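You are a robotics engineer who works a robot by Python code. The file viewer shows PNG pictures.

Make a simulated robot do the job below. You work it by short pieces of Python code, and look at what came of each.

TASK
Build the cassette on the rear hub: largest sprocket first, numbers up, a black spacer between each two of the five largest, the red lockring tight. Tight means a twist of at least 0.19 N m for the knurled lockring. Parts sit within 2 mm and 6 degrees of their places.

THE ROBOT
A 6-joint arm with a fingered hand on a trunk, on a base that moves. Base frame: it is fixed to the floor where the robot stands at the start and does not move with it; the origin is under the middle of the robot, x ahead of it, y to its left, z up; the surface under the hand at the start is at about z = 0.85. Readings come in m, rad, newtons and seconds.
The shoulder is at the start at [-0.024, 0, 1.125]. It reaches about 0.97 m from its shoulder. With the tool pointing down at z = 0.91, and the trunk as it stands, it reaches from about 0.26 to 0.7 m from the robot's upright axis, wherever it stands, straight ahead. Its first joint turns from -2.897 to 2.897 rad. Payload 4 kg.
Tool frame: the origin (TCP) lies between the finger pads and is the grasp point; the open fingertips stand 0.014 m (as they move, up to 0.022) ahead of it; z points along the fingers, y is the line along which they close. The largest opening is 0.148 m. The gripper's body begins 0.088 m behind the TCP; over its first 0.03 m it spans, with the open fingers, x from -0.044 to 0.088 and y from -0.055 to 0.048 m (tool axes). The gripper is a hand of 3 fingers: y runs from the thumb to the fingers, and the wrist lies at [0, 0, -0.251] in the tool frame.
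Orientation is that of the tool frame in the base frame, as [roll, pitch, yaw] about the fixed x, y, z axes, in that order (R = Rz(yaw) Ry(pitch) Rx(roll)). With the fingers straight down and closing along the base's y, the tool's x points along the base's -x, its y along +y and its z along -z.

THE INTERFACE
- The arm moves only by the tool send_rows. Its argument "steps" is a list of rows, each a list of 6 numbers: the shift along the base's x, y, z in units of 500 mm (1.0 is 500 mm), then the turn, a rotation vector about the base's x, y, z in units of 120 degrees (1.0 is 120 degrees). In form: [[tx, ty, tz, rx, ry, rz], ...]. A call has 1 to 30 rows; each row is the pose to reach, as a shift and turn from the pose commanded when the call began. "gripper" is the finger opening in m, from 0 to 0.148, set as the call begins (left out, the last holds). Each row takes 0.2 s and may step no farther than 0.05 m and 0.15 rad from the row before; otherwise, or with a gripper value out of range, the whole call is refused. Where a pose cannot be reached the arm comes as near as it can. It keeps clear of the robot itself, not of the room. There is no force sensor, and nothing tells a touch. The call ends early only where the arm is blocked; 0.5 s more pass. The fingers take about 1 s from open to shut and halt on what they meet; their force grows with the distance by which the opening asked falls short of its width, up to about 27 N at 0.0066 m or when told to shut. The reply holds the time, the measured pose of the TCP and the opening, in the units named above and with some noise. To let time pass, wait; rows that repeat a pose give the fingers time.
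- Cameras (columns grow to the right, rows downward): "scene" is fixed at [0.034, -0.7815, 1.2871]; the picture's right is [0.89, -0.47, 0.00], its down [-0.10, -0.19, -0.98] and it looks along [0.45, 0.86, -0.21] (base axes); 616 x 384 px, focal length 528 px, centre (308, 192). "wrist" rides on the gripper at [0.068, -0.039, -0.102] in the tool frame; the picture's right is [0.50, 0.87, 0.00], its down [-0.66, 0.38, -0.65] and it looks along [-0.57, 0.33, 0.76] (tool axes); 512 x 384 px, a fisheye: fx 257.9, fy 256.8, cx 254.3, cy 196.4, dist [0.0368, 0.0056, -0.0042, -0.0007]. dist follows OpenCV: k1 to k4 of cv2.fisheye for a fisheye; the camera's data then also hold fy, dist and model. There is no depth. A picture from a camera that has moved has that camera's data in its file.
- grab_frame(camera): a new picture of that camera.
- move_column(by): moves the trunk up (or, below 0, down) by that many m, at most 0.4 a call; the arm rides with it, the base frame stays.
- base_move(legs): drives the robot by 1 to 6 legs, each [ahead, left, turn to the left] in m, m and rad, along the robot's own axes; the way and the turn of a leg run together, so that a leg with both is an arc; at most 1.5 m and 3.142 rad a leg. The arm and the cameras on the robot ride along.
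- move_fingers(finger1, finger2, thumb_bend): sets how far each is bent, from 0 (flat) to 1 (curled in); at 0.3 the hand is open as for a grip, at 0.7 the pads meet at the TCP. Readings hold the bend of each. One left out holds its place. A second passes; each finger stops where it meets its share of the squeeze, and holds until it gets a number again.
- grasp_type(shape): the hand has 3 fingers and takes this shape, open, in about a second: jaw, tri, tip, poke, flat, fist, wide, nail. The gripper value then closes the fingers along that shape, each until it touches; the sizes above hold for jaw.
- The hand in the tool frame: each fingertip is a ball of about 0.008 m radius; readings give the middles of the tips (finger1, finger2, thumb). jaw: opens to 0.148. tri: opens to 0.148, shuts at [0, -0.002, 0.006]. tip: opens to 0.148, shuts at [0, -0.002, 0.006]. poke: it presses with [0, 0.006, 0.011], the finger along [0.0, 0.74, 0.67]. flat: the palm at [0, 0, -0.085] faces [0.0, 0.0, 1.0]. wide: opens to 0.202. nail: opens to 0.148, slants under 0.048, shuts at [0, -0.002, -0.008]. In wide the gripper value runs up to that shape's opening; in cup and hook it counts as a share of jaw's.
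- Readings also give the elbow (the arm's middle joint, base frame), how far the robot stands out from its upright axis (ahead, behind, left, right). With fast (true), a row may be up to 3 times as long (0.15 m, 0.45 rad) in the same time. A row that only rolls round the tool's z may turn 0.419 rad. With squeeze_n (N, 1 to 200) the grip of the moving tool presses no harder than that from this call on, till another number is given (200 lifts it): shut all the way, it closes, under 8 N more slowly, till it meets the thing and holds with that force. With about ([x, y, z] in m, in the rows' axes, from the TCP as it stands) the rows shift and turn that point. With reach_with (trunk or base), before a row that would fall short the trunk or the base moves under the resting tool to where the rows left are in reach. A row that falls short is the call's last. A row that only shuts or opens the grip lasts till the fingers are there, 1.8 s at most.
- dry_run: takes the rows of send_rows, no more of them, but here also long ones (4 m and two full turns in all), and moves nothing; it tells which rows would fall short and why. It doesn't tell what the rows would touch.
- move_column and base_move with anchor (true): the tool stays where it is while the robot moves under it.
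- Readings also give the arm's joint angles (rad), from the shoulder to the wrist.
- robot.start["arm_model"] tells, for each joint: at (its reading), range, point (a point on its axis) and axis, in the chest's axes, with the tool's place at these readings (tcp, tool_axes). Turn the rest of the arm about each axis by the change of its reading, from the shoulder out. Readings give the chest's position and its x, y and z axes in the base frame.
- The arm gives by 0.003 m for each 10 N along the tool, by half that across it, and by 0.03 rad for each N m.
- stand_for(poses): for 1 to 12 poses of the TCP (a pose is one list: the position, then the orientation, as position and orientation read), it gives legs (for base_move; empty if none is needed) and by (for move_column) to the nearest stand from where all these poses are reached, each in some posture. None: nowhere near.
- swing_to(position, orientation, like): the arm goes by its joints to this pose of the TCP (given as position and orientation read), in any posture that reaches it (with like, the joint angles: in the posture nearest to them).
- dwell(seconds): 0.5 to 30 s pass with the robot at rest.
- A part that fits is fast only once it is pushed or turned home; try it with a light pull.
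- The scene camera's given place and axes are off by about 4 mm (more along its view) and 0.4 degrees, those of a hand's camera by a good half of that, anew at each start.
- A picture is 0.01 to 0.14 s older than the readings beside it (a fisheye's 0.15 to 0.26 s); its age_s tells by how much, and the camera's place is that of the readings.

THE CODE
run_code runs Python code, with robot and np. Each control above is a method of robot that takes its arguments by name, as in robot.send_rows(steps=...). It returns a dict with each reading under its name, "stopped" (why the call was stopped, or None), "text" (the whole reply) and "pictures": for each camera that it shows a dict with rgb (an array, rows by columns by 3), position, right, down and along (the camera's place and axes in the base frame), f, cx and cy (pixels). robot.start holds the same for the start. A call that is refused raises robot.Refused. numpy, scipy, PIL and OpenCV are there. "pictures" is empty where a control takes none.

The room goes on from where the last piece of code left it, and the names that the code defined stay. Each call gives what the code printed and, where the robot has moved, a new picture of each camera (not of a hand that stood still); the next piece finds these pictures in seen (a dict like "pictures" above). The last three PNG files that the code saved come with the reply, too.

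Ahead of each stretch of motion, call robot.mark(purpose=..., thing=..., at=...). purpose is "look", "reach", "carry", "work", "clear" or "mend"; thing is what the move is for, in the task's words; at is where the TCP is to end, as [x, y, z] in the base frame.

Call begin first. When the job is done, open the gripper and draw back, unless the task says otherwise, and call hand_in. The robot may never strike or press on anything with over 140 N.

Request:
begin()

```text
The code runs in /workdir/runs/start0.
t: 0.0
position: [0.4413, -0.0516, 1.184]
orientation: [3.141, -0.001, 3.141]
width: 0.1481
shape: jaw
bend: [0.3, 0.3, 0.3]
fingertips: [[0.0709, 0.0413, 0.0061], [-0.0713, 0.0413, 0.0059], [-0.0004, -0.0818, 0.0059]]
joint angles: [0.12, 0.103, 0.0, 1.576, 0.016, 1.33, -1.695]
elbow: [0.0988, -0.01, 1.4802]
trunk travel left (down, up): [-0.275, 0.042]
robot x, y, heading: [-0.0028, 0.0005, 0.002]
stands out: [0.524, 0.278, 0.349, 0.26]
chest position: [-0.0537, 0.0006, 1.13]
chest axes: [[0.9912, 0.0, -0.1322], [0.0, 1.0, 0.0], [0.1322, 0.0, 0.9912]]
at 0 s; pictures: scene, wrist
```

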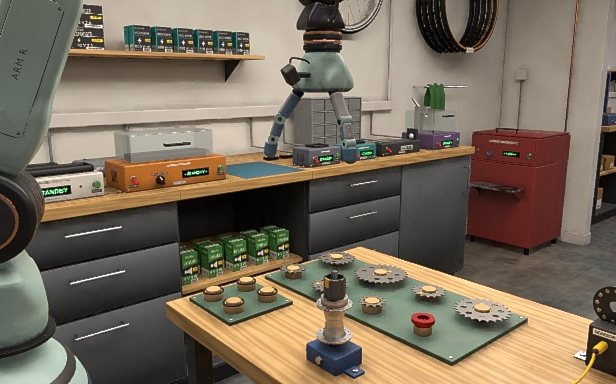

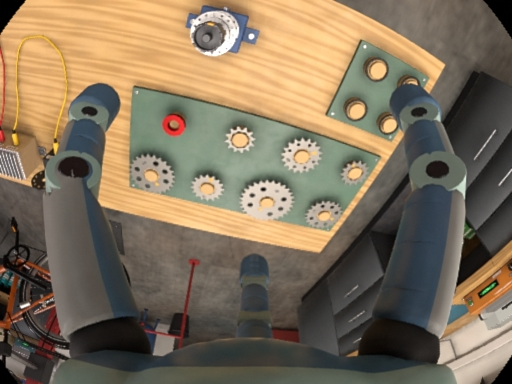

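```python
import cv2, json
from PIL import Image
s=robot.start
for k,v in s.items():
    if k not in('pictures',): print(k, v if k!='text' else '')
for c,p in s['pictures'].items():
    print(c,{k:(v if k!='rgb' else v.shape) for k,v in p.items()})
def save(name,rgb,box=None,sc=3):
    im=rgb
    if box: im=rgb[box[1]:box[3],box[0]:box[2]]
    im=cv2.resize(im,None,fx=sc,fy=sc,interpolation=cv2.INTER_CUBIC)
    Image.fromarray(im).save(name)
save('a.png',s['pictures']['scene']['rgb'],(160,230,560,384),4)
save('b.png',s['pictures']['wrist']['rgb'],(110,0,450,250),4)
```

```text
stopped None
text 
t 0.0
position [0.4413, -0.0516, 1.184]
orientation [3.141, -0.001, 3.141]
width 0.1481
shape jaw
bend [0.3, 0.3, 0.3]
fingertips [[0.0709, 0.0413, 0.0061], [-0.0713, 0.0413, 0.0059], [-0.0004, -0.0818, 0.0059]]
joint angles [0.12, 0.103, 0.0, 1.576, 0.016, 1.33, -1.695]
elbow [0.0988, -0.01, 1.4802]
trunk travel left (down, up) [-0.275, 0.042]
robot x, y, heading [-0.0028, 0.0005, 0.002]
stands out [0.524, 0.278, 0.349, 0.26]
chest position [-0.0537, 0.0006, 1.13]
chest axes [[0.9912, 0.0, -0.1322], [0.0, 1.0, 0.0], [0.1322, 0.0, 0.9912]]
arm_model {'at': [0.12095, 0.1028, 0.0, 1.57673, 0.01658, 1.32977, -1.69471], 'range': [[-2.86234, 2.86234], [-1.46608, 2.05949], [0.0, 0.0], [0.03491, 2.56563], [-2.86234, 2.86234], [-2.00713, 2.00713], [-3.00197, 3.00197]], 'point': [[0.03, 0.0, -0.1675], [0.03, 0.0, 0.0], [0.0414, -0.0014, 0.1117], [0.1057, -0.0092, 0.3685], [0.2189, -0.023, 0.3943], [0.4508, -0.0512, 0.3688], [0.4601, -0.0512, 0.2994]], 'axis': [[0.0, 0.0, -1.0], [0.1207, 0.9927, 0.0], [0.0, 0.0, 0.0], [0.1207, 0.9927, 0.0], [0.9868, -0.12, -0.1086], [0.1225, 0.9923, 0.0165], [0.1327, 0.0001, -0.9912]], 'slides': [False, False, False, False, False, False, False], 'tcp': [0.4841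, -0.0512, 0.1203], 'tool_axes': [[-0.9912, 0.0, -0.1327], [0.0, 1.0, 0.0001], [0.1327, 0.0001, -0.9912]]}
scene {'position': array([ 0.034 , -0.7815,  1.2871]), 'right': array([ 0.8852, -0.4653,  0.    ]), 'down': array([-0.0995, -0.1893, -0.9769]), 'along': array([ 0.4545,  0.8647, -0.2139]), 'f': 527.5, 'cx': 308.0, 'cy': 192.0, 'age_s': 0.093, 'rgb': (384, 616, 3)}
wrist {'position': array([ 0.3728, -0.0906,  1.2869]), 'right': array([-5.010e-01,  8.654e-01, -3.000e-04]), 'down': array([0.6549, 0.3794, 0.6536]), 'along': array([ 0.5658,  0.3272, -0.7568]), 'f': 257.9, 'cx': 254.3, 'cy': 196.4, 'fy': 256.8, 'dist': array([ 0.0368,  0.0056, -0.0042, -0.0007]), 'model': 'fisheye', 'age_s': 0.222, 'rgb': (384, 512, 3)}
at 0 s; pictures: a.png, b.png
```

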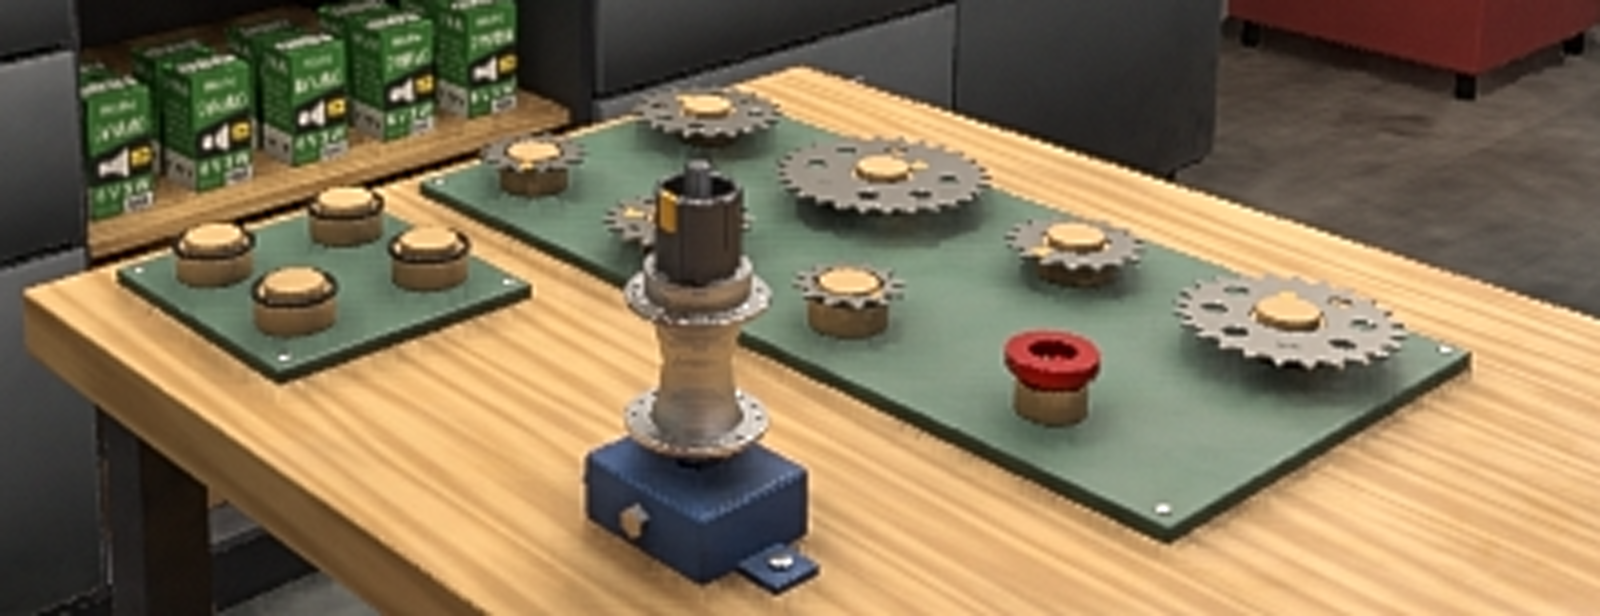

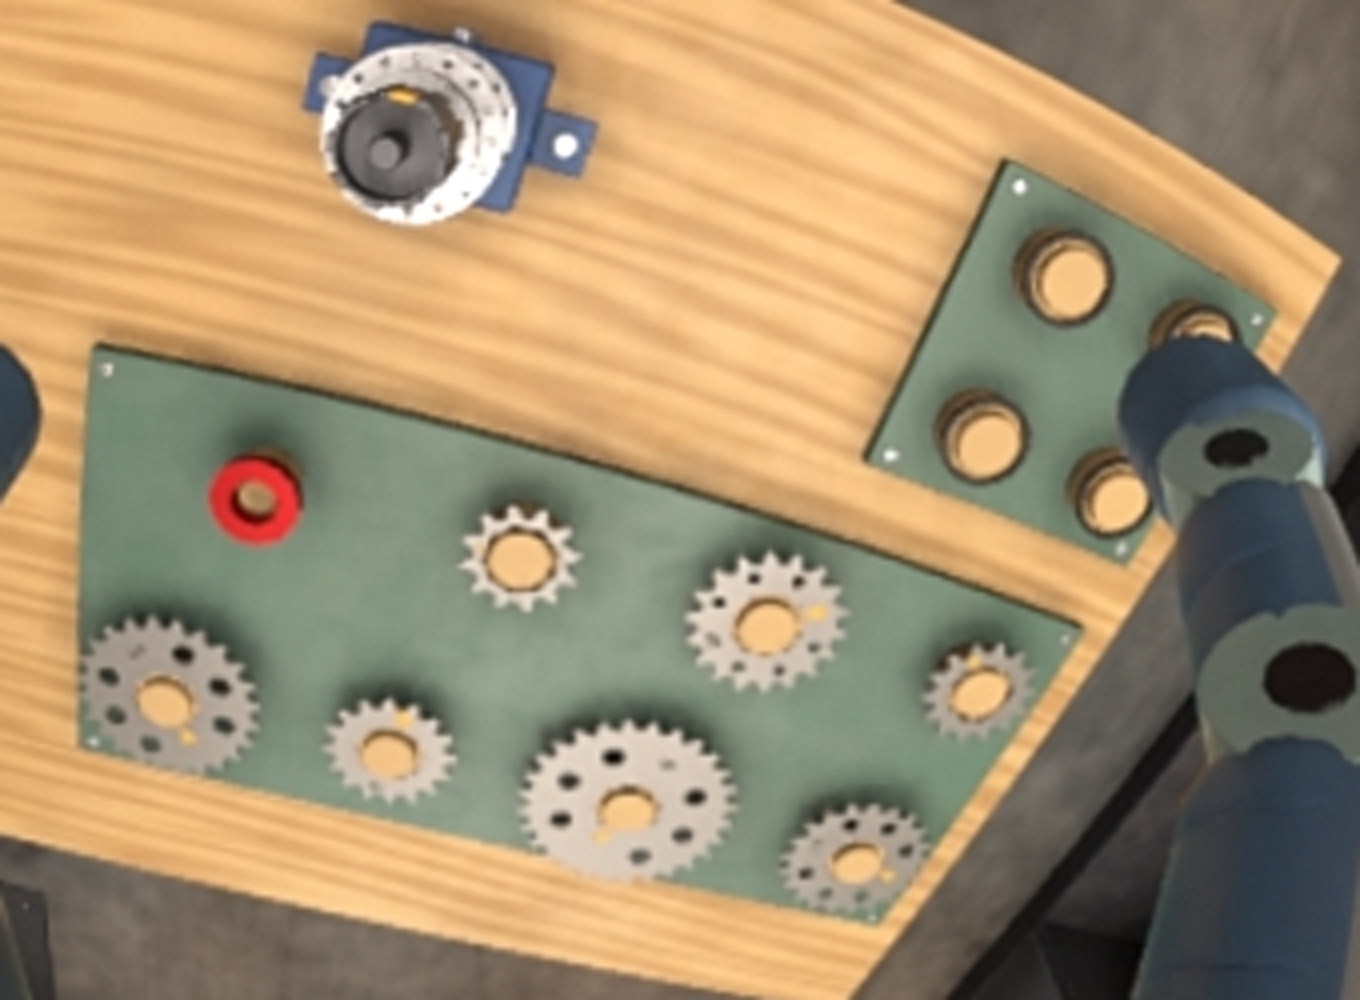

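```python
from scipy.spatial.transform import Rotation as Rot
from scipy.optimize import least_squares
def grab(cam,n=6):
    ps=[robot.grab_frame(camera=cam) for i in range(n)]
    ps=[p['pictures'][cam] for p in ps]
    p=dict(ps[-1]); p['rgb']=np.clip(np.mean([q['rgb'].astype(float) for q in ps],0)+.5,0,255).astype(np.uint8)
    for k in('position','right','down','along'): p[k]=np.mean([q[k] for q in ps],0)
    return p
def Rc(p):
    M=np.array([p['right'],p['down'],p['along']],float); U,S,V=np.linalg.svd(M); return U@V
def proj(p,X):
    X=np.asarray(X,float); c=(X-p['position'])@Rc(p).T
    if p.get('model')=='fisheye':
        r=np.hypot(c[...,0],c[...,1])+1e-12; th=np.arctan2(r,c[...,2]); k=p['dist']
        d=th*(1+k[0]*th**2+k[1]*th**4+k[2]*th**6+k[3]*th**8)
        return np.stack([p['f']*d*c[...,0]/r+p['cx'],p['fy']*d*c[...,1]/r+p['cy']],-1)
    return np.stack([p['f']*c[...,0]/c[...,2]+p['cx'],p['f']*c[...,1]/c[...,2]+p['cy']],-1)
def ray(p,uv):
    uv=np.asarray(uv,float)
    if p.get('model')=='fisheye':
        x=(uv[...,0]-p['cx'])/p['f']; y=(uv[...,1]-p['cy'])/p['fy']; d=np.hypot(x,y)+1e-12; th=d.copy(); k=p['dist']
        for i in range(20): th=d/(1+k[0]*th**2+k[1]*th**4+k[2]*th**6+k[3]*th**8)
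        c=np.stack([np.sin(th)*x/d,np.sin(th)*y/d,np.cos(th)],-1)
    else:
        c=np.stack([(uv[...,0]-p['cx'])/p['f'],(uv[...,1]-p['cy'])/p['f'],np.ones_like(uv[...,0])],-1); c/=np.linalg.norm(c,axis=-1,keepdims=True)
    return c@Rc(p)
def onz(p,uv,z):
    d=ray(p,uv); t=(z-p['position'][2])/d[...,2]; return p['position']+d*t[...,None]
def tri(*obs):
    A=np.zeros((3,3));b=np.zeros(3)
    for p,uv in obs:
        d=ray(p,uv);M=np.eye(3)-np.outer(d,d);A+=M;b+=M@p['position']
    X=np.linalg.solve(A,b)
    return X,[np.round(proj(p,X)-uv,2) for p,uv in obs]
def ortho(p,c,half,z,res=0.00025):
    # picture: up=+x, left=+y
    if np.isscalar(half): half=(half,half)
    xs=c[0]+np.arange(half[0],-half[0],-res); ys=c[1]+np.arange(half[1],-half[1],-res)
    X,Y=np.meshgrid(xs,ys,indexing='ij'); uv=proj(p,np.stack([X,Y,np.full_like(X,z)],-1)).astype(np.float32)
    return cv2.remap(p['rgb'],uv[...,0],uv[...,1],cv2.INTER_CUBIC)
r=robot.grab_frame(camera='wrist'); print(r['text'], r.keys())
S0=grab('scene',10); W0=grab('wrist',10)
print(W0['position'],W0['along'])
save('a.png',S0['rgb'],(270,240,400,384),8)
save('b.png',W0['rgb'],(110,0,450,250),4)
Image.fromarray(ortho(W0,(0.52,0.02),(0.24,0.32),0.875,0.0005)).save('c.png')
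```

```text
taken dict_keys(['stopped', 'text', 'taken', 'pictures'])
[ 0.3728 -0.0906  1.2869] [ 0.5658  0.3272 -0.7568]
at 0 s; pictures: a.png, b.png, c.png
```

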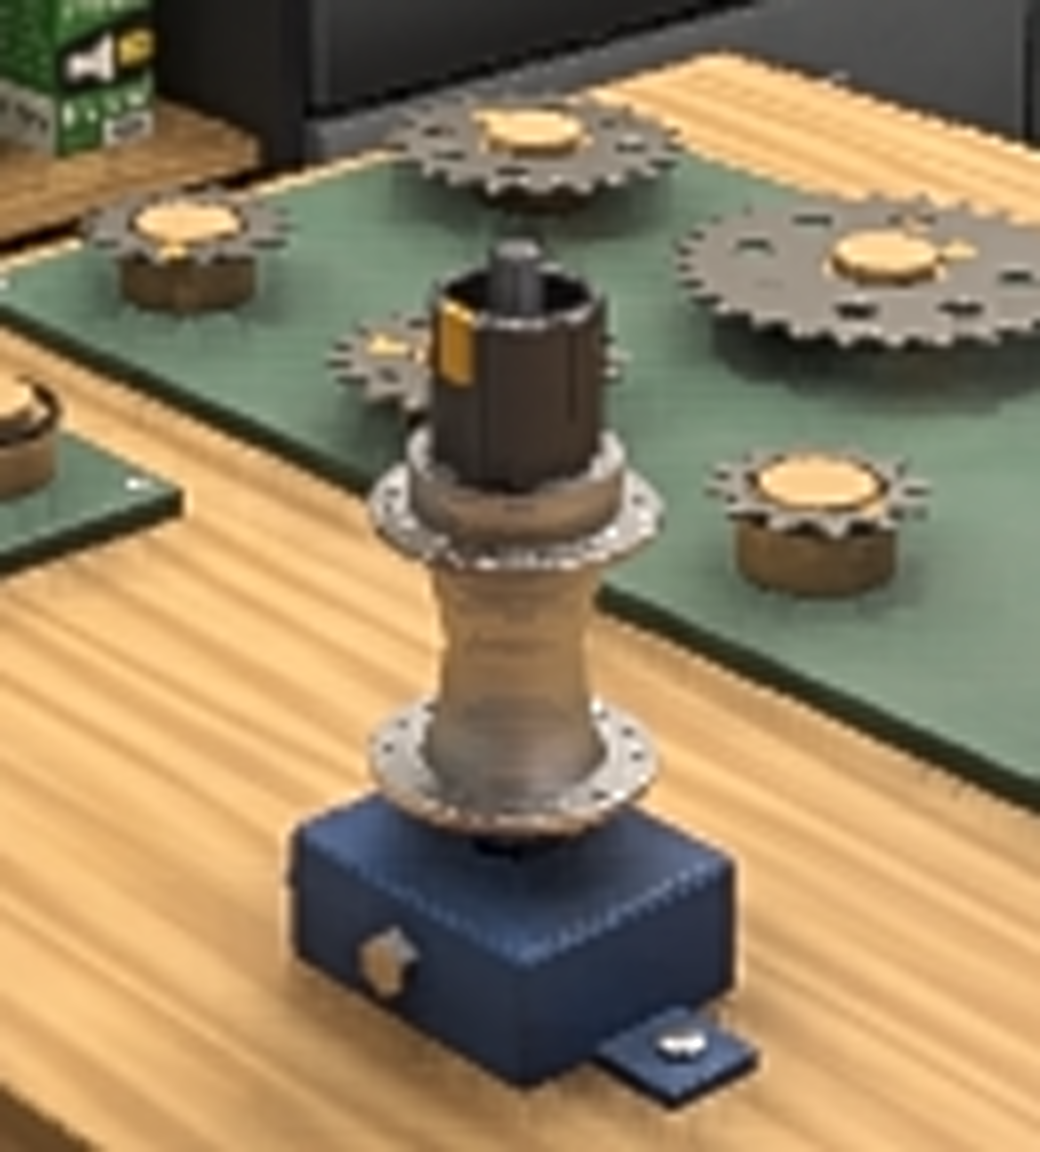

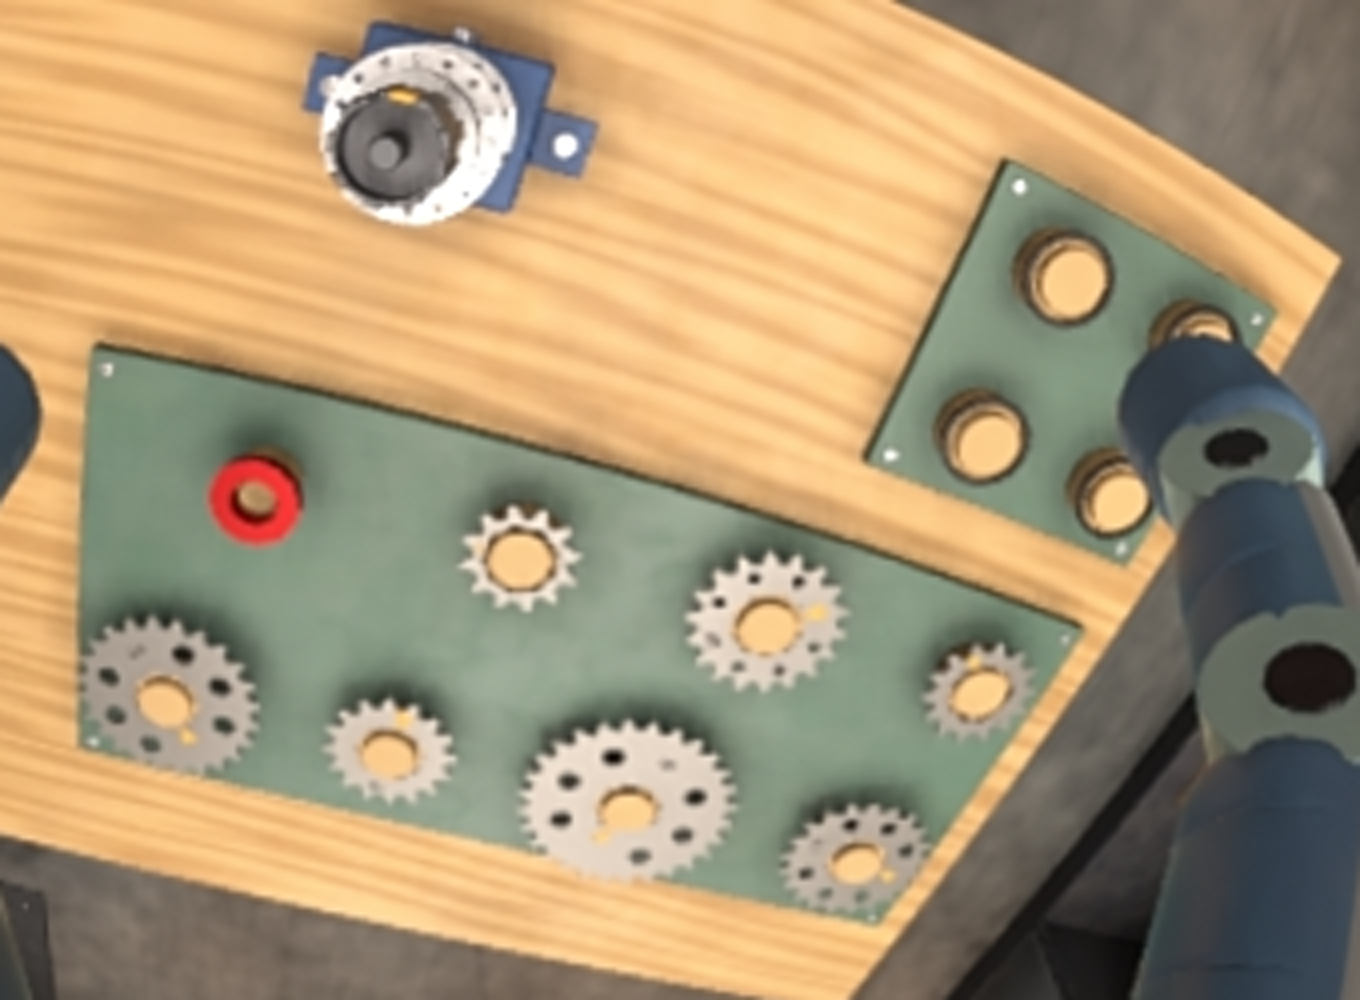

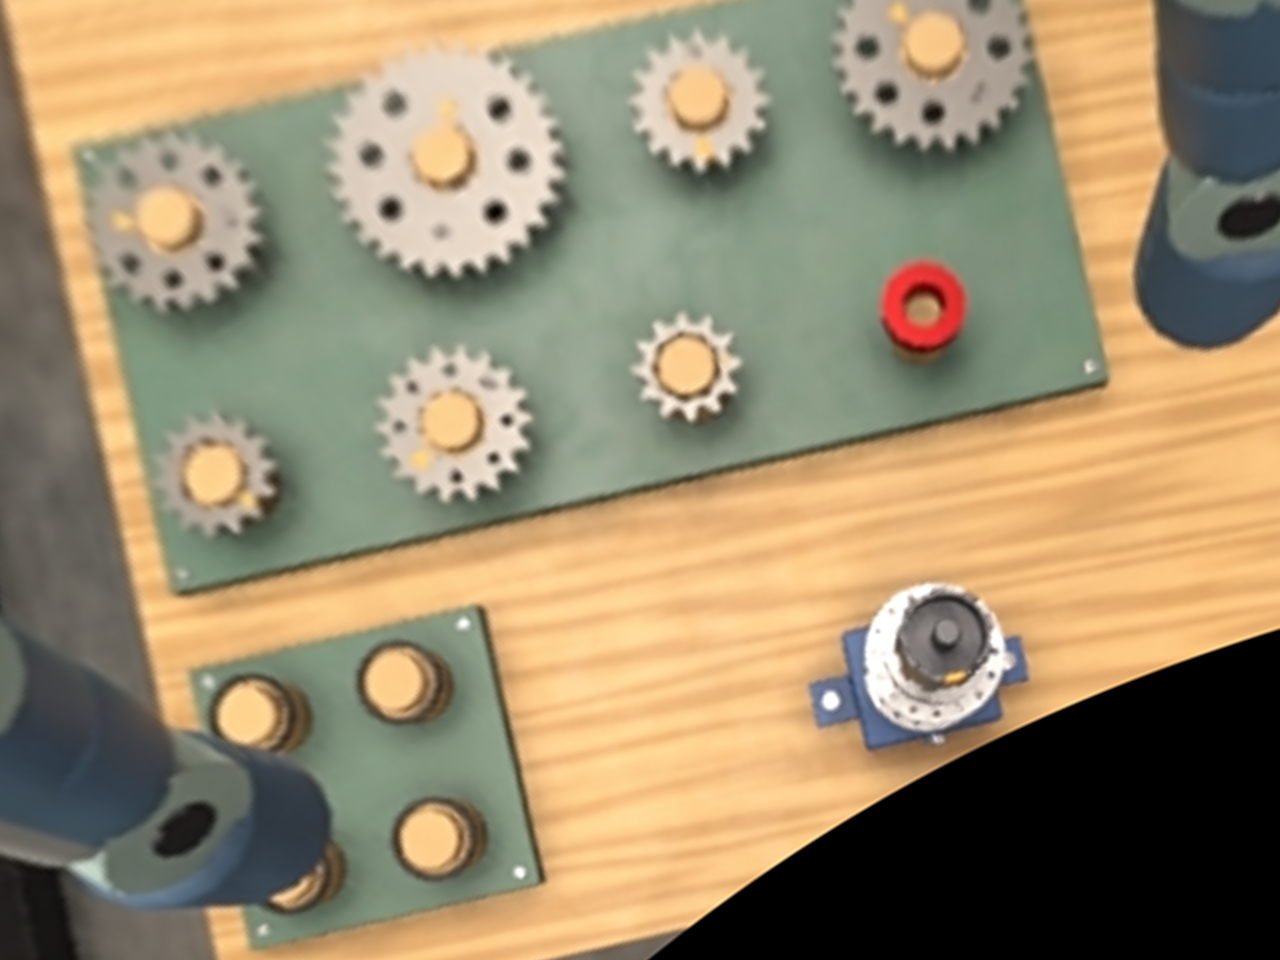

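```python
def sp(x,y): return np.array([160+(x+.5)/4-.5,230+(y+.5)/4-.5])
def wp(x,y): return np.array([110+(x+.5)/4-.5,(y+.5)/4-.5])
pairs={'s21':((705,105),(855,863)),'s14':((534,151),(981,692)),'s28':((881,167),(628,812)),'s12':((848,282),(521,560)),'s16':((1075,236),(388,755)),'s24':((1288,310),(164,703)),
'lock':((1053,351),(255,500)),'axle':((698,164),(387,150)),'spA':((294,282),(1068,280)),'spB':((429,241),(986,442)),'spC':((346,199),(1115,498)),
'sc1':((440,182),(1065,638)),'sc2':((1163,509),(107,370)),'sc3':((1445,350),(94,742)),'sc4':((139,270),(1256,319)),'sc5':((283,357),(1019,187)),'sc6':((508,282),(890,455)),'bolt':((781,561),(330,85))}
for k,(a,b) in pairs.items():
    X,e=tri((S0,sp(*a)),(W0,wp(*b))); print(k,X.round(4),e)
```

```text
s21 [0.6608 0.2662 0.8612] [array([-0.16,  0.04]), array([-0.14,  0.09])]
s14 [0.5292 0.2408 0.8631] [array([-1.53, -0.03]), array([-1.48,  0.67])]
s28 [0.6912 0.1252 0.8637] [array([ 0.02, -0.01]), array([ 0.02, -0.02])]
s12 [ 0.5813 -0.0013  0.8673] [array([-0.4 ,  0.13]), array([-0.35,  0.27])]
s16 [ 0.717  -0.0076  0.8673] [array([ 0.21, -0.13]), array([ 0.16, -0.16])]
s24 [ 0.7416 -0.1271  0.8704] [array([ 0.25, -0.19]), array([ 0.19, -0.2 ])]
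lock [ 0.6059 -0.1217  0.8772] [array([-0.39,  0.2 ]), array([-0.31,  0.29])]
axle [ 0.4241 -0.1215  0.9954] [array([-1.22,  0.24]), array([-1.44,  1.06])]
spA [0.3437 0.1243 0.8683] [array([-1.8 , -0.49]), array([-1.95,  0.69])]
spB [0.4229 0.1446 0.8657] [array([-1.67, -0.22]), array([-1.73,  0.72])]
spC [0.4062 0.2177 0.866 ] [array([-1.74, -0.42]), array([-1.86,  0.59])]
sc1 [0.4844 0.2737 0.8417] [array([-1.79, -0.25]), array([-1.76,  0.64])]
sc2 [ 0.5893 -0.2111  0.8515] [array([-0.14,  0.07]), array([-0.1 ,  0.09])]
sc3 [ 0.8092 -0.1604  0.8495] [array([ 0.27, -0.23]), array([ 0.18, -0.21])]
sc4 [0.2944 0.2252 0.8467] [array([-2.26, -1.01]), array([-2.51,  0.54])]
sc5 [0.3247 0.0892 0.8487] [array([-2.03, -0.53]), array([-2.1 ,  0.81])]
sc6 [0.4565 0.1215 0.8452] [array([-1.42, -0.06]), array([-1.37,  0.67])]
bolt [ 0.4347 -0.1692  0.8493] [array([-1.14,  0.22]), array([-0.9 ,  0.68])]
at 0 s; pictures: none, as the robot has not moved
```

```python
R0=np.diag([-1.,1,-1])
def Rpsi(psi): return Rot.from_euler('z',psi,degrees=True).as_matrix()@R0
def eul(psi): return list(Rot.from_matrix(Rpsi(psi)).as_euler('xyz'))
p0=np.array(s['position'])
for nm,P,psi in [('28',(0.69,0.125,0.872),0),('28',(0.69,0.125,0.872),-200),('24',(0.745,-0.127,0.875),-150),('21',(0.66,0.266,0.872),-100),('spD',(0.33,0.2,0.872),0),('hub',(0.424,-0.12,1.03),0)]:
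    d=(np.array(P)-p0)/0.5
    r=robot.dry_run(steps=[list(d/2)+[0,0,psi/240],list(d)+[0,0,psi/120]]); print(nm,psi,r['text'])
poses=[[0.69,0.125,0.872]+eul(-100),[0.745,-0.127,0.872]+eul(-100),[0.66,0.266,0.872]+eul(-100),[0.33,0.2,0.872]+eul(0),[0.343,0.124,0.872]+eul(0),[0.424,-0.12,1.05]+eul(0),[0.424,-0.12,0.95]+eul(0)]
print(robot.stand_for(poses=[[float(x) for x in p] for p in poses])['text'])
save('a.png',S0['rgb'],(350,280,450,345),12)
save('b.png',W0['rgb'],(150,100,270,210),10)
```

```text
28 0 every row is in reach
fingertips at the last pose, as now bent (base frame): [[0.619, 0.166, 0.867], [0.761, 0.166, 0.867], [0.69, 0.043, 0.867]]
28 -200 every row is in reach
fingertips at the last pose, as now bent (base frame): [[0.743, 0.063, 0.867], [0.61, 0.111, 0.867], [0.718, 0.202, 0.867]]
24 -150 would fall short: row 2 (row 2: the arm is stretched; short by 0.082 m and 0.489 rad; no clear posture reaches the last pose from here; it does with the base 0.2 m ahead and 0.0 to the left; it does with the tool turned by [-0.14, -0.506, 0.0] rad about the base axes; with reach_with the robot looks for a place from which the rows are in reach)
fingertips at the last pose, as now bent (base frame): [[0.827, -0.127, 0.87], [0.704, -0.198, 0.87], [0.704, -0.056, 0.87]]
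21 -100 would fall short: row 2 (row 2: the arm is stretched; short by 0.017 m and 0.052 rad; no clear posture reaches the last pose from here; it does with the base 0.1 m ahead and 0.0 to the left; it does with the tool turned by [0.157, -0.209, 0.0] rad about the base axes; with reach_with the robot looks for a place from which the rows are in reach)
fingertips at the last pose, as now bent (base frame): [[0.713, 0.329, 0.867], [0.688, 0.189, 0.867], [0.58, 0.281, 0.867]]
spD 0 every row is in reach
fingertips at the last pose, as now bent (base frame): [[0.259, 0.241, 0.867], [0.401, 0.241, 0.867], [0.33, 0.118, 0.867]]
hub 0 every row is in reach
fingertips at the last pose, as now bent (base frame): [[0.353, -0.079, 1.025], [0.495, -0.079, 1.025], [0.424, -0.202, 1.025]]
legs: [[0.15, -0.075, 0.0]]
by: 0.0
at 0 s; pictures: scene, wrist, a.png, b.png
```

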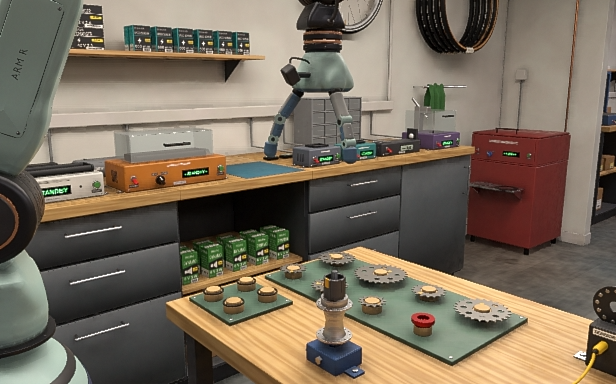

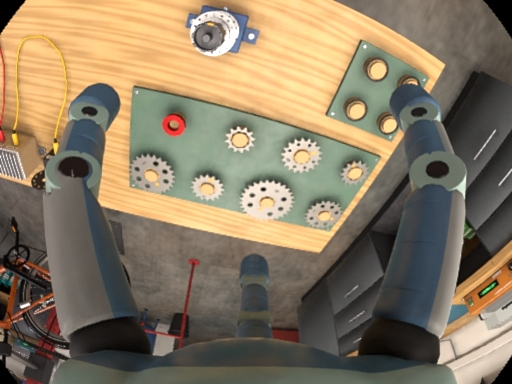

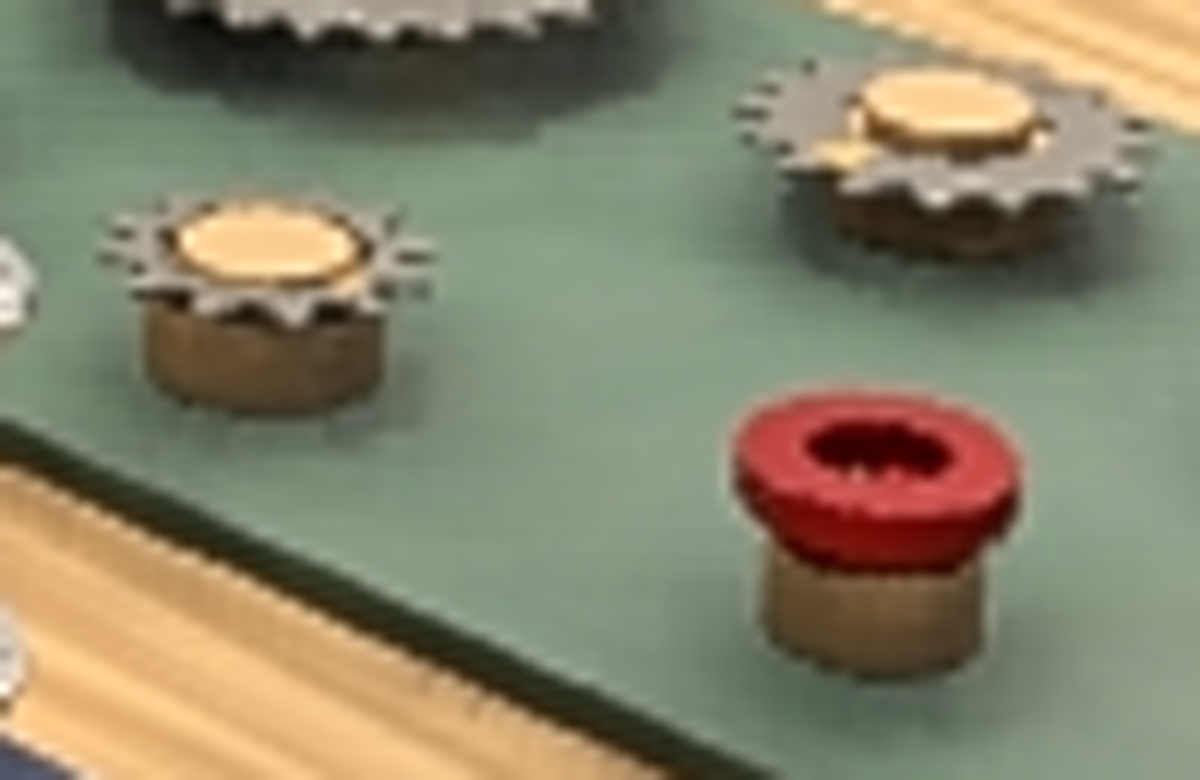

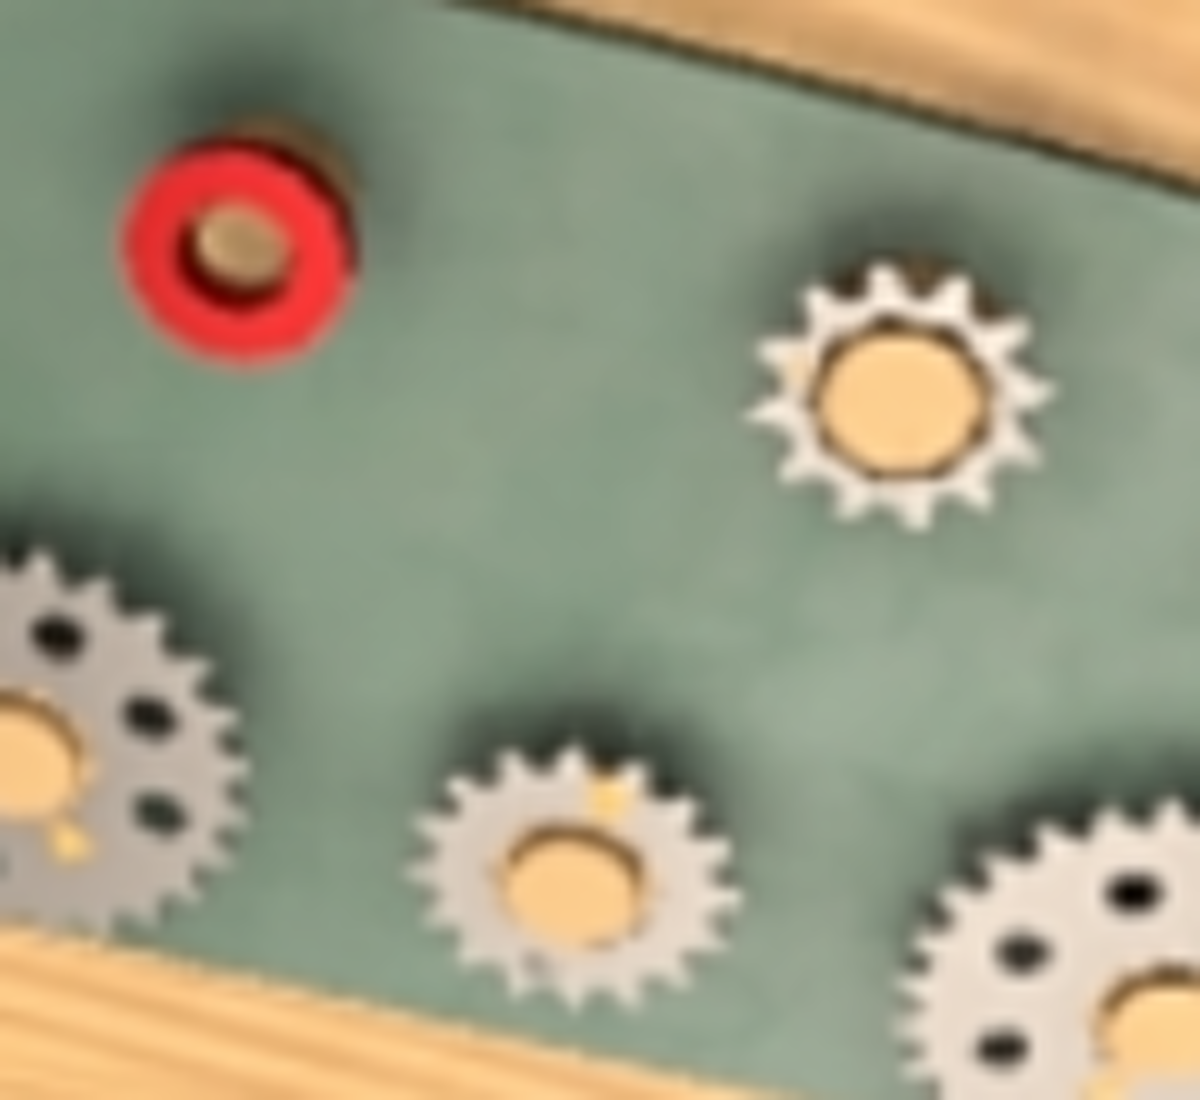

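```python
print(tri((S0,(166.5,303)),(W0,(444.5,65))))
for uv in [(186,345),(196,345),(212,355),(188,383),(213,383)]:
    d=ray(S0,uv); print(uv,[ (S0['position']+d*(y-S0['position'][1])/d[1]).round(3).tolist() for y in (0.18,0.22,0.26)])
def sf(ps): return robot.stand_for(poses=[[float(x) for x in list(p)+eul(-100)] for p in ps])['text'].replace('\n',' ')
print(sf([(0.745,-0.127,0.872)]))
print(sf([(0.66,0.266,0.872)]))
print(sf([(0.745,-0.127,0.872),(0.66,0.266,0.872)]))
print(sf([(0.72,0.0,0.872)]))
print(sf([(0.80,0.0,0.872)]))
print(sf([(0.80,0.2,0.872)]))
print(sf([(0.90,0.0,0.872)]))
save('a.png',S0['rgb'],(0,200,300,384),4)
```

```text
(array([0.24087033, 0.24710159, 0.83746635]), [array([-2.86, -1.59]), array([-3.23,  0.52])])
(186, 345) [[0.266, 0.18, 0.766], [0.275, 0.22, 0.744], [0.285, 0.26, 0.723]]
(196, 345) [[0.286, 0.18, 0.761], [0.296, 0.22, 0.739], [0.306, 0.26, 0.717]]
(212, 355) [[0.317, 0.18, 0.73], [0.329, 0.22, 0.707], [0.341, 0.26, 0.684]]
(188, 383) [[0.265, 0.18, 0.682], [0.275, 0.22, 0.657], [0.285, 0.26, 0.632]]
(213, 383) [[0.317, 0.18, 0.667], [0.329, 0.22, 0.641], [0.341, 0.26, 0.615]]
legs: [[0.225, -0.15, 0.0]] by: 0.0
legs: [[0.225, 0.525, 0.0]] by: 0.0
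legs: [[0.225, -0.15, 0.0]] by: 0.0
legs: [[0.225, -0.15, 0.0]] by: 0.0
legs: [[0.225, -0.15, 0.0]] by: 0.0
legs: [[0.375, 0.525, 0.0]] by: 0.0
legs: [[1.125, 0.225, 0.0]] by: 0.0
at 0 s; pictures: scene, wrist, a.png
```

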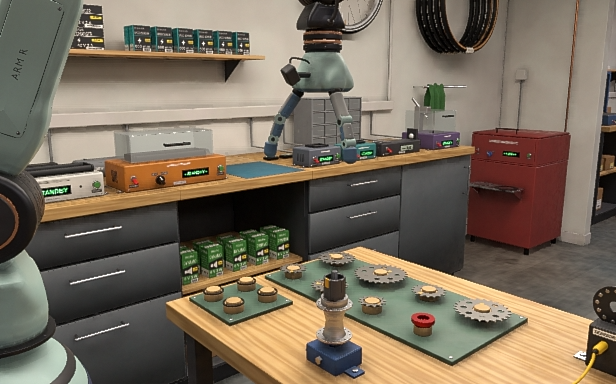

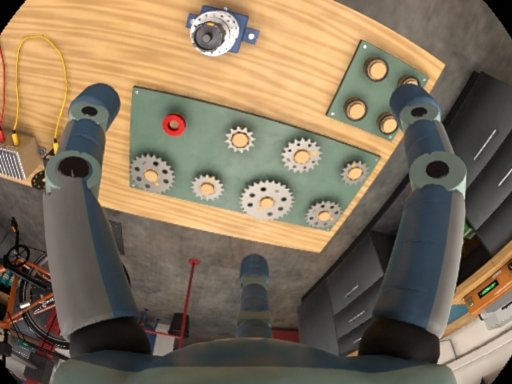

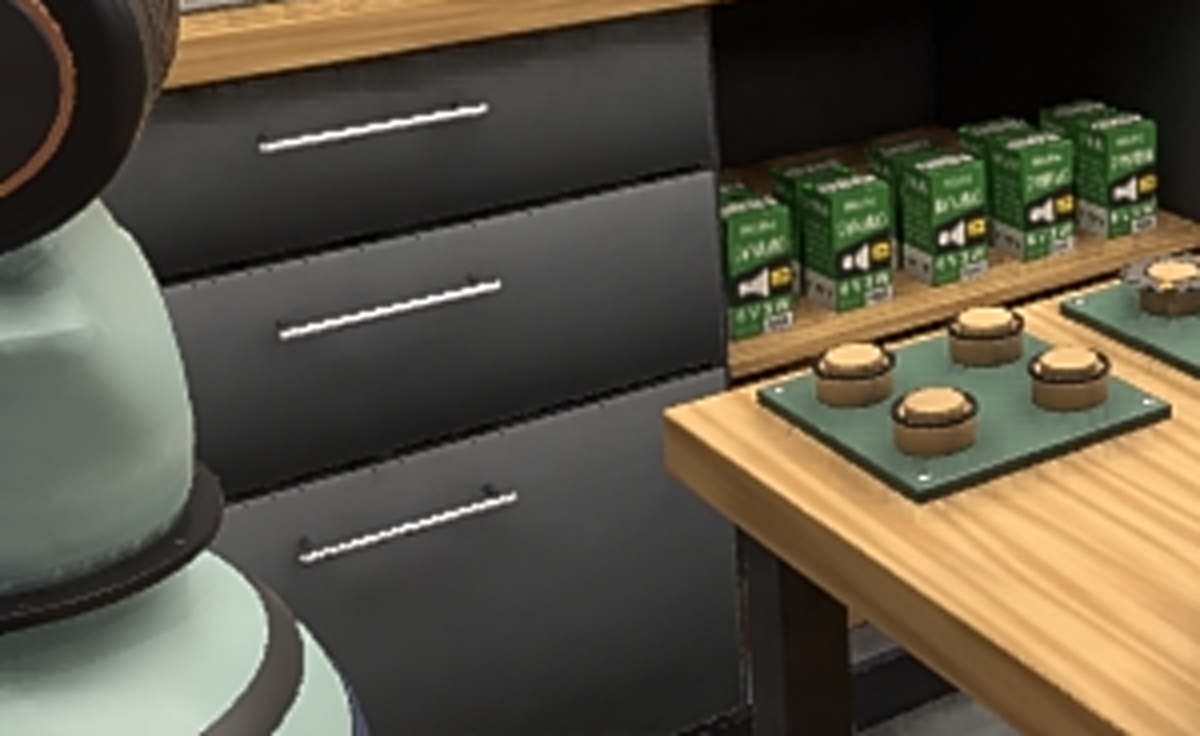

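```python
robot.mark(purpose='reach',thing='largest sprocket',at=[0.541,-0.137,1.184])
r=robot.base_move(legs=[[0.10,-0.085,0.0]]); print(r['text'])
W1=grab('wrist',6); print({k:v for k,v in W1.items() if k!='rgb'})
Image.fromarray(ortho(W1,(0.58,0.02),(0.24,0.32),0.865,0.0005)).save('c.png')
```

```text
t: 1.9
position: [0.5406, -0.1363, 1.1851]
orientation: [3.141, -0.001, 3.139]
width: 0.1481
shape: jaw
bend: [0.3, 0.3, 0.3]
fingertips: [[0.0709, 0.0413, 0.0061], [-0.0713, 0.0413, 0.0059], [-0.0004, -0.0818, 0.0059]]
joint angles: [0.12, 0.103, 0.0, 1.576, 0.017, 1.33, -1.695]
elbow: [0.2009, -0.0947, 1.4786]
trunk travel left (down, up): [-0.275, 0.042]
robot x, y, heading: [0.0998, -0.0853, -0.005]
stands out: [0.524, 0.278, 0.35, 0.26]
chest position: [0.0455, -0.0839, 1.1291]
chest axes: [[0.9912, -0.0017, -0.132], [0.0017, 1.0, -0.0003], [0.132, 0.0, 0.9912]]
{'position': array([ 0.473 , -0.1762,  1.2864]), 'right': array([-4.985e-01,  8.669e-01, -2.000e-04]), 'down': array([0.655 , 0.3766, 0.6551]), 'along': array([ 0.5679,  0.3264, -0.7555]), 'f': 257.9, 'cx': 254.3, 'cy': 196.4, 'fy': 256.8, 'dist': array([ 0.0368,  0.0056, -0.0042, -0.0007]), 'model': 'fisheye', 'age_s': 0.209}
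at 2 s; pictures: scene, wrist, c.png
```

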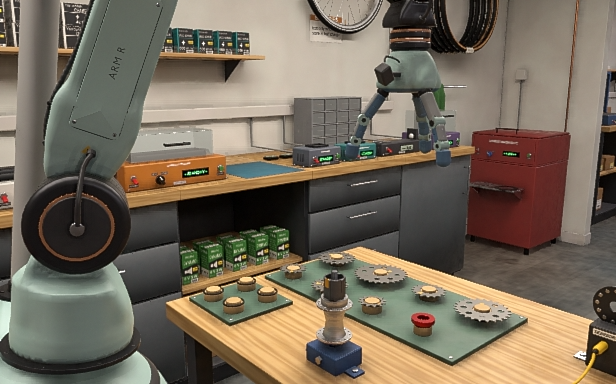

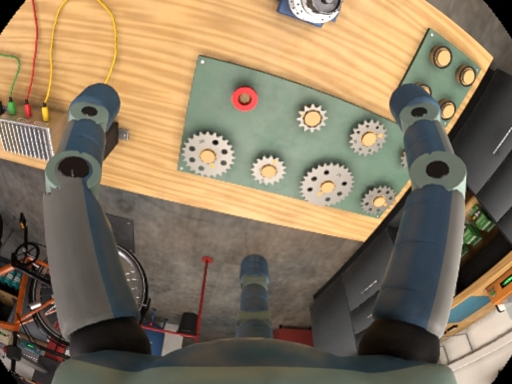

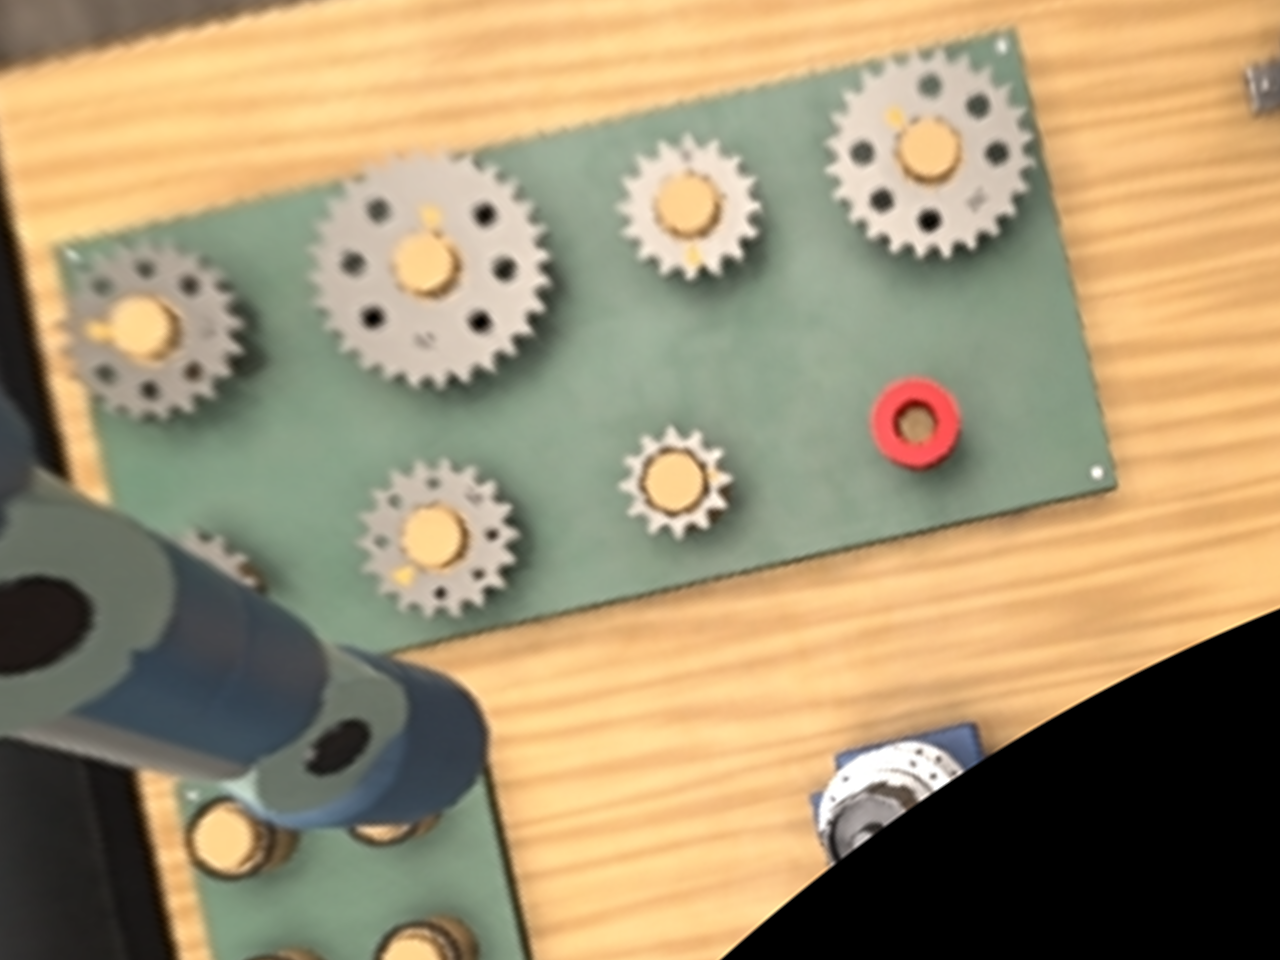

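```python
from scipy.interpolate import PchipInterpolator
cmd={'p':np.array([0.5408,-0.1365,1.1845]),'psi':-0.12}
LOG=[]
def plan(wps,v=0.04,w=8.0,nmin=2,blend=0.03):
    # wps: list of (x,y,z,psi); corners are rounded, speed eased
    P=np.array([list(cmd['p'])+[cmd['psi']]]+[list(q) for q in wps],float)
    sc=np.array([1,1,1,v/w])
    Q=P*sc
    pts=[Q[0]]
    for i in range(1,len(Q)-1):
        a,b,c=Q[i-1],Q[i],Q[i+1]
        la,lc=np.linalg.norm(b-a),np.linalg.norm(c-b)
        ra,rc=min(blend,la*.45),min(blend,lc*.45)
        A=b+(a-b)/la*ra; C=b+(c-b)/lc*rc
        for t in np.linspace(0,1,12): pts.append((1-t)**2*A+2*t*(1-t)*b+t*t*C)
    pts.append(Q[-1]); pts=np.array(pts)
    d=np.diff(pts,axis=0); L=np.r_[0,np.cumsum(np.maximum(np.linalg.norm(d[:,:3],axis=1),np.abs(d[:,3]))+1e-9)]
    for n in range(nmin,200):
        k=np.arange(n)+.5; sp_=np.minimum(1,np.minimum(k,n-k)/1.8); 
        if L[-1]/sp_.sum()<=v: break
    u=np.cumsum(sp_)/sp_.sum()*L[-1]
    return np.stack([np.interp(u,L,pts[:,j]) for j in range(4)],1)/sc
def rows_of(T): return [[float(x) for x in list((t[:3]-cmd['p'])/0.5)+[0,0,(t[3]-cmd['psi'])/120]] for t in T]
def psi_of(o):
    R=Rot.from_euler('xyz',o).as_matrix()@R0.T; return np.degrees(np.arctan2(R[1,0],R[0,0]))
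def send(T,**kw):
    global last
    T=np.atleast_2d(np.array(T,float))
    for i in range(0,len(T),30):
        t=T[i:i+30]
        r=robot.send_rows(steps=rows_of(t),**kw); kw={}
        cmd['p']=t[-1,:3].copy(); cmd['psi']=float(t[-1,3]); last=r
        if r['stopped']: print('STOPPED',r['text']); break
    LOG.append((cmd['p'].copy(),cmd['psi'],r['position'],r['orientation'],r['width']))
    print('t',r['t'],'n',len(T),'cmd',cmd['p'].round(4),round(cmd['psi'],2),'| pos',r['position'],'ori',r['orientation'],'psi',round(psi_of(r['orientation']),2),'w',r['width'],'q7',r['joint angles'][-1]); print('  tips',r['fingertips'],r['bend'])
    return r
def go(*wps,v=0.04,w=8.0,nmin=2,blend=0.03,**kw): return send(plan(wps,v,w,nmin,blend),**kw)
T=plan([(0.689,0.126,0.945,-188)],w=8.4); print(len(T))
print(robot.dry_run(steps=rows_of(T))['text'])
robot.mark(purpose='reach',thing='largest sprocket',at=[0.689,0.126,0.872])
r=send(T,gripper=0.138)
W2=grab('wrist',6); print({k:v for k,v in W2.items() if k!='rgb'})
save('a.png',W2['rgb'],None,3)
Image.fromarray(ortho(W2,(0.689,0.126),0.1,0.865,0.0002)).save('c.png')
```

```text
25
every row is in reach
fingertips at the last pose, as now bent (base frame): [[0.754, 0.075, 0.939], [0.614, 0.095, 0.939], [0.701, 0.207, 0.939]]
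t 7.3 n 25 cmd [0.689 0.126 0.945] -188.0 | pos [0.691, 0.1261, 0.9446] ori [3.139, 0.003, -0.141] psi 171.92 w 0.1372 q7 2.07
  tips [[0.0658, 0.0382, 0.0056], [-0.0657, 0.0383, 0.0061], [-0.0002, -0.0767, 0.0055]] [0.33, 0.33, 0.33]
{'position': array([0.7624, 0.1564, 1.0461]), 'right': array([ 0.3724, -0.9281,  0.    ]), 'down': array([-0.6983, -0.2802,  0.6586]), 'along': array([-0.6112, -0.2454, -0.7524]), 'f': 257.9, 'cx': 254.3, 'cy': 196.4, 'fy': 256.8, 'dist': array([ 0.0368,  0.0056, -0.0042, -0.0007]), 'model': 'fisheye', 'age_s': 0.218}
at 7 s; pictures: scene, wrist, a.png, c.png
```

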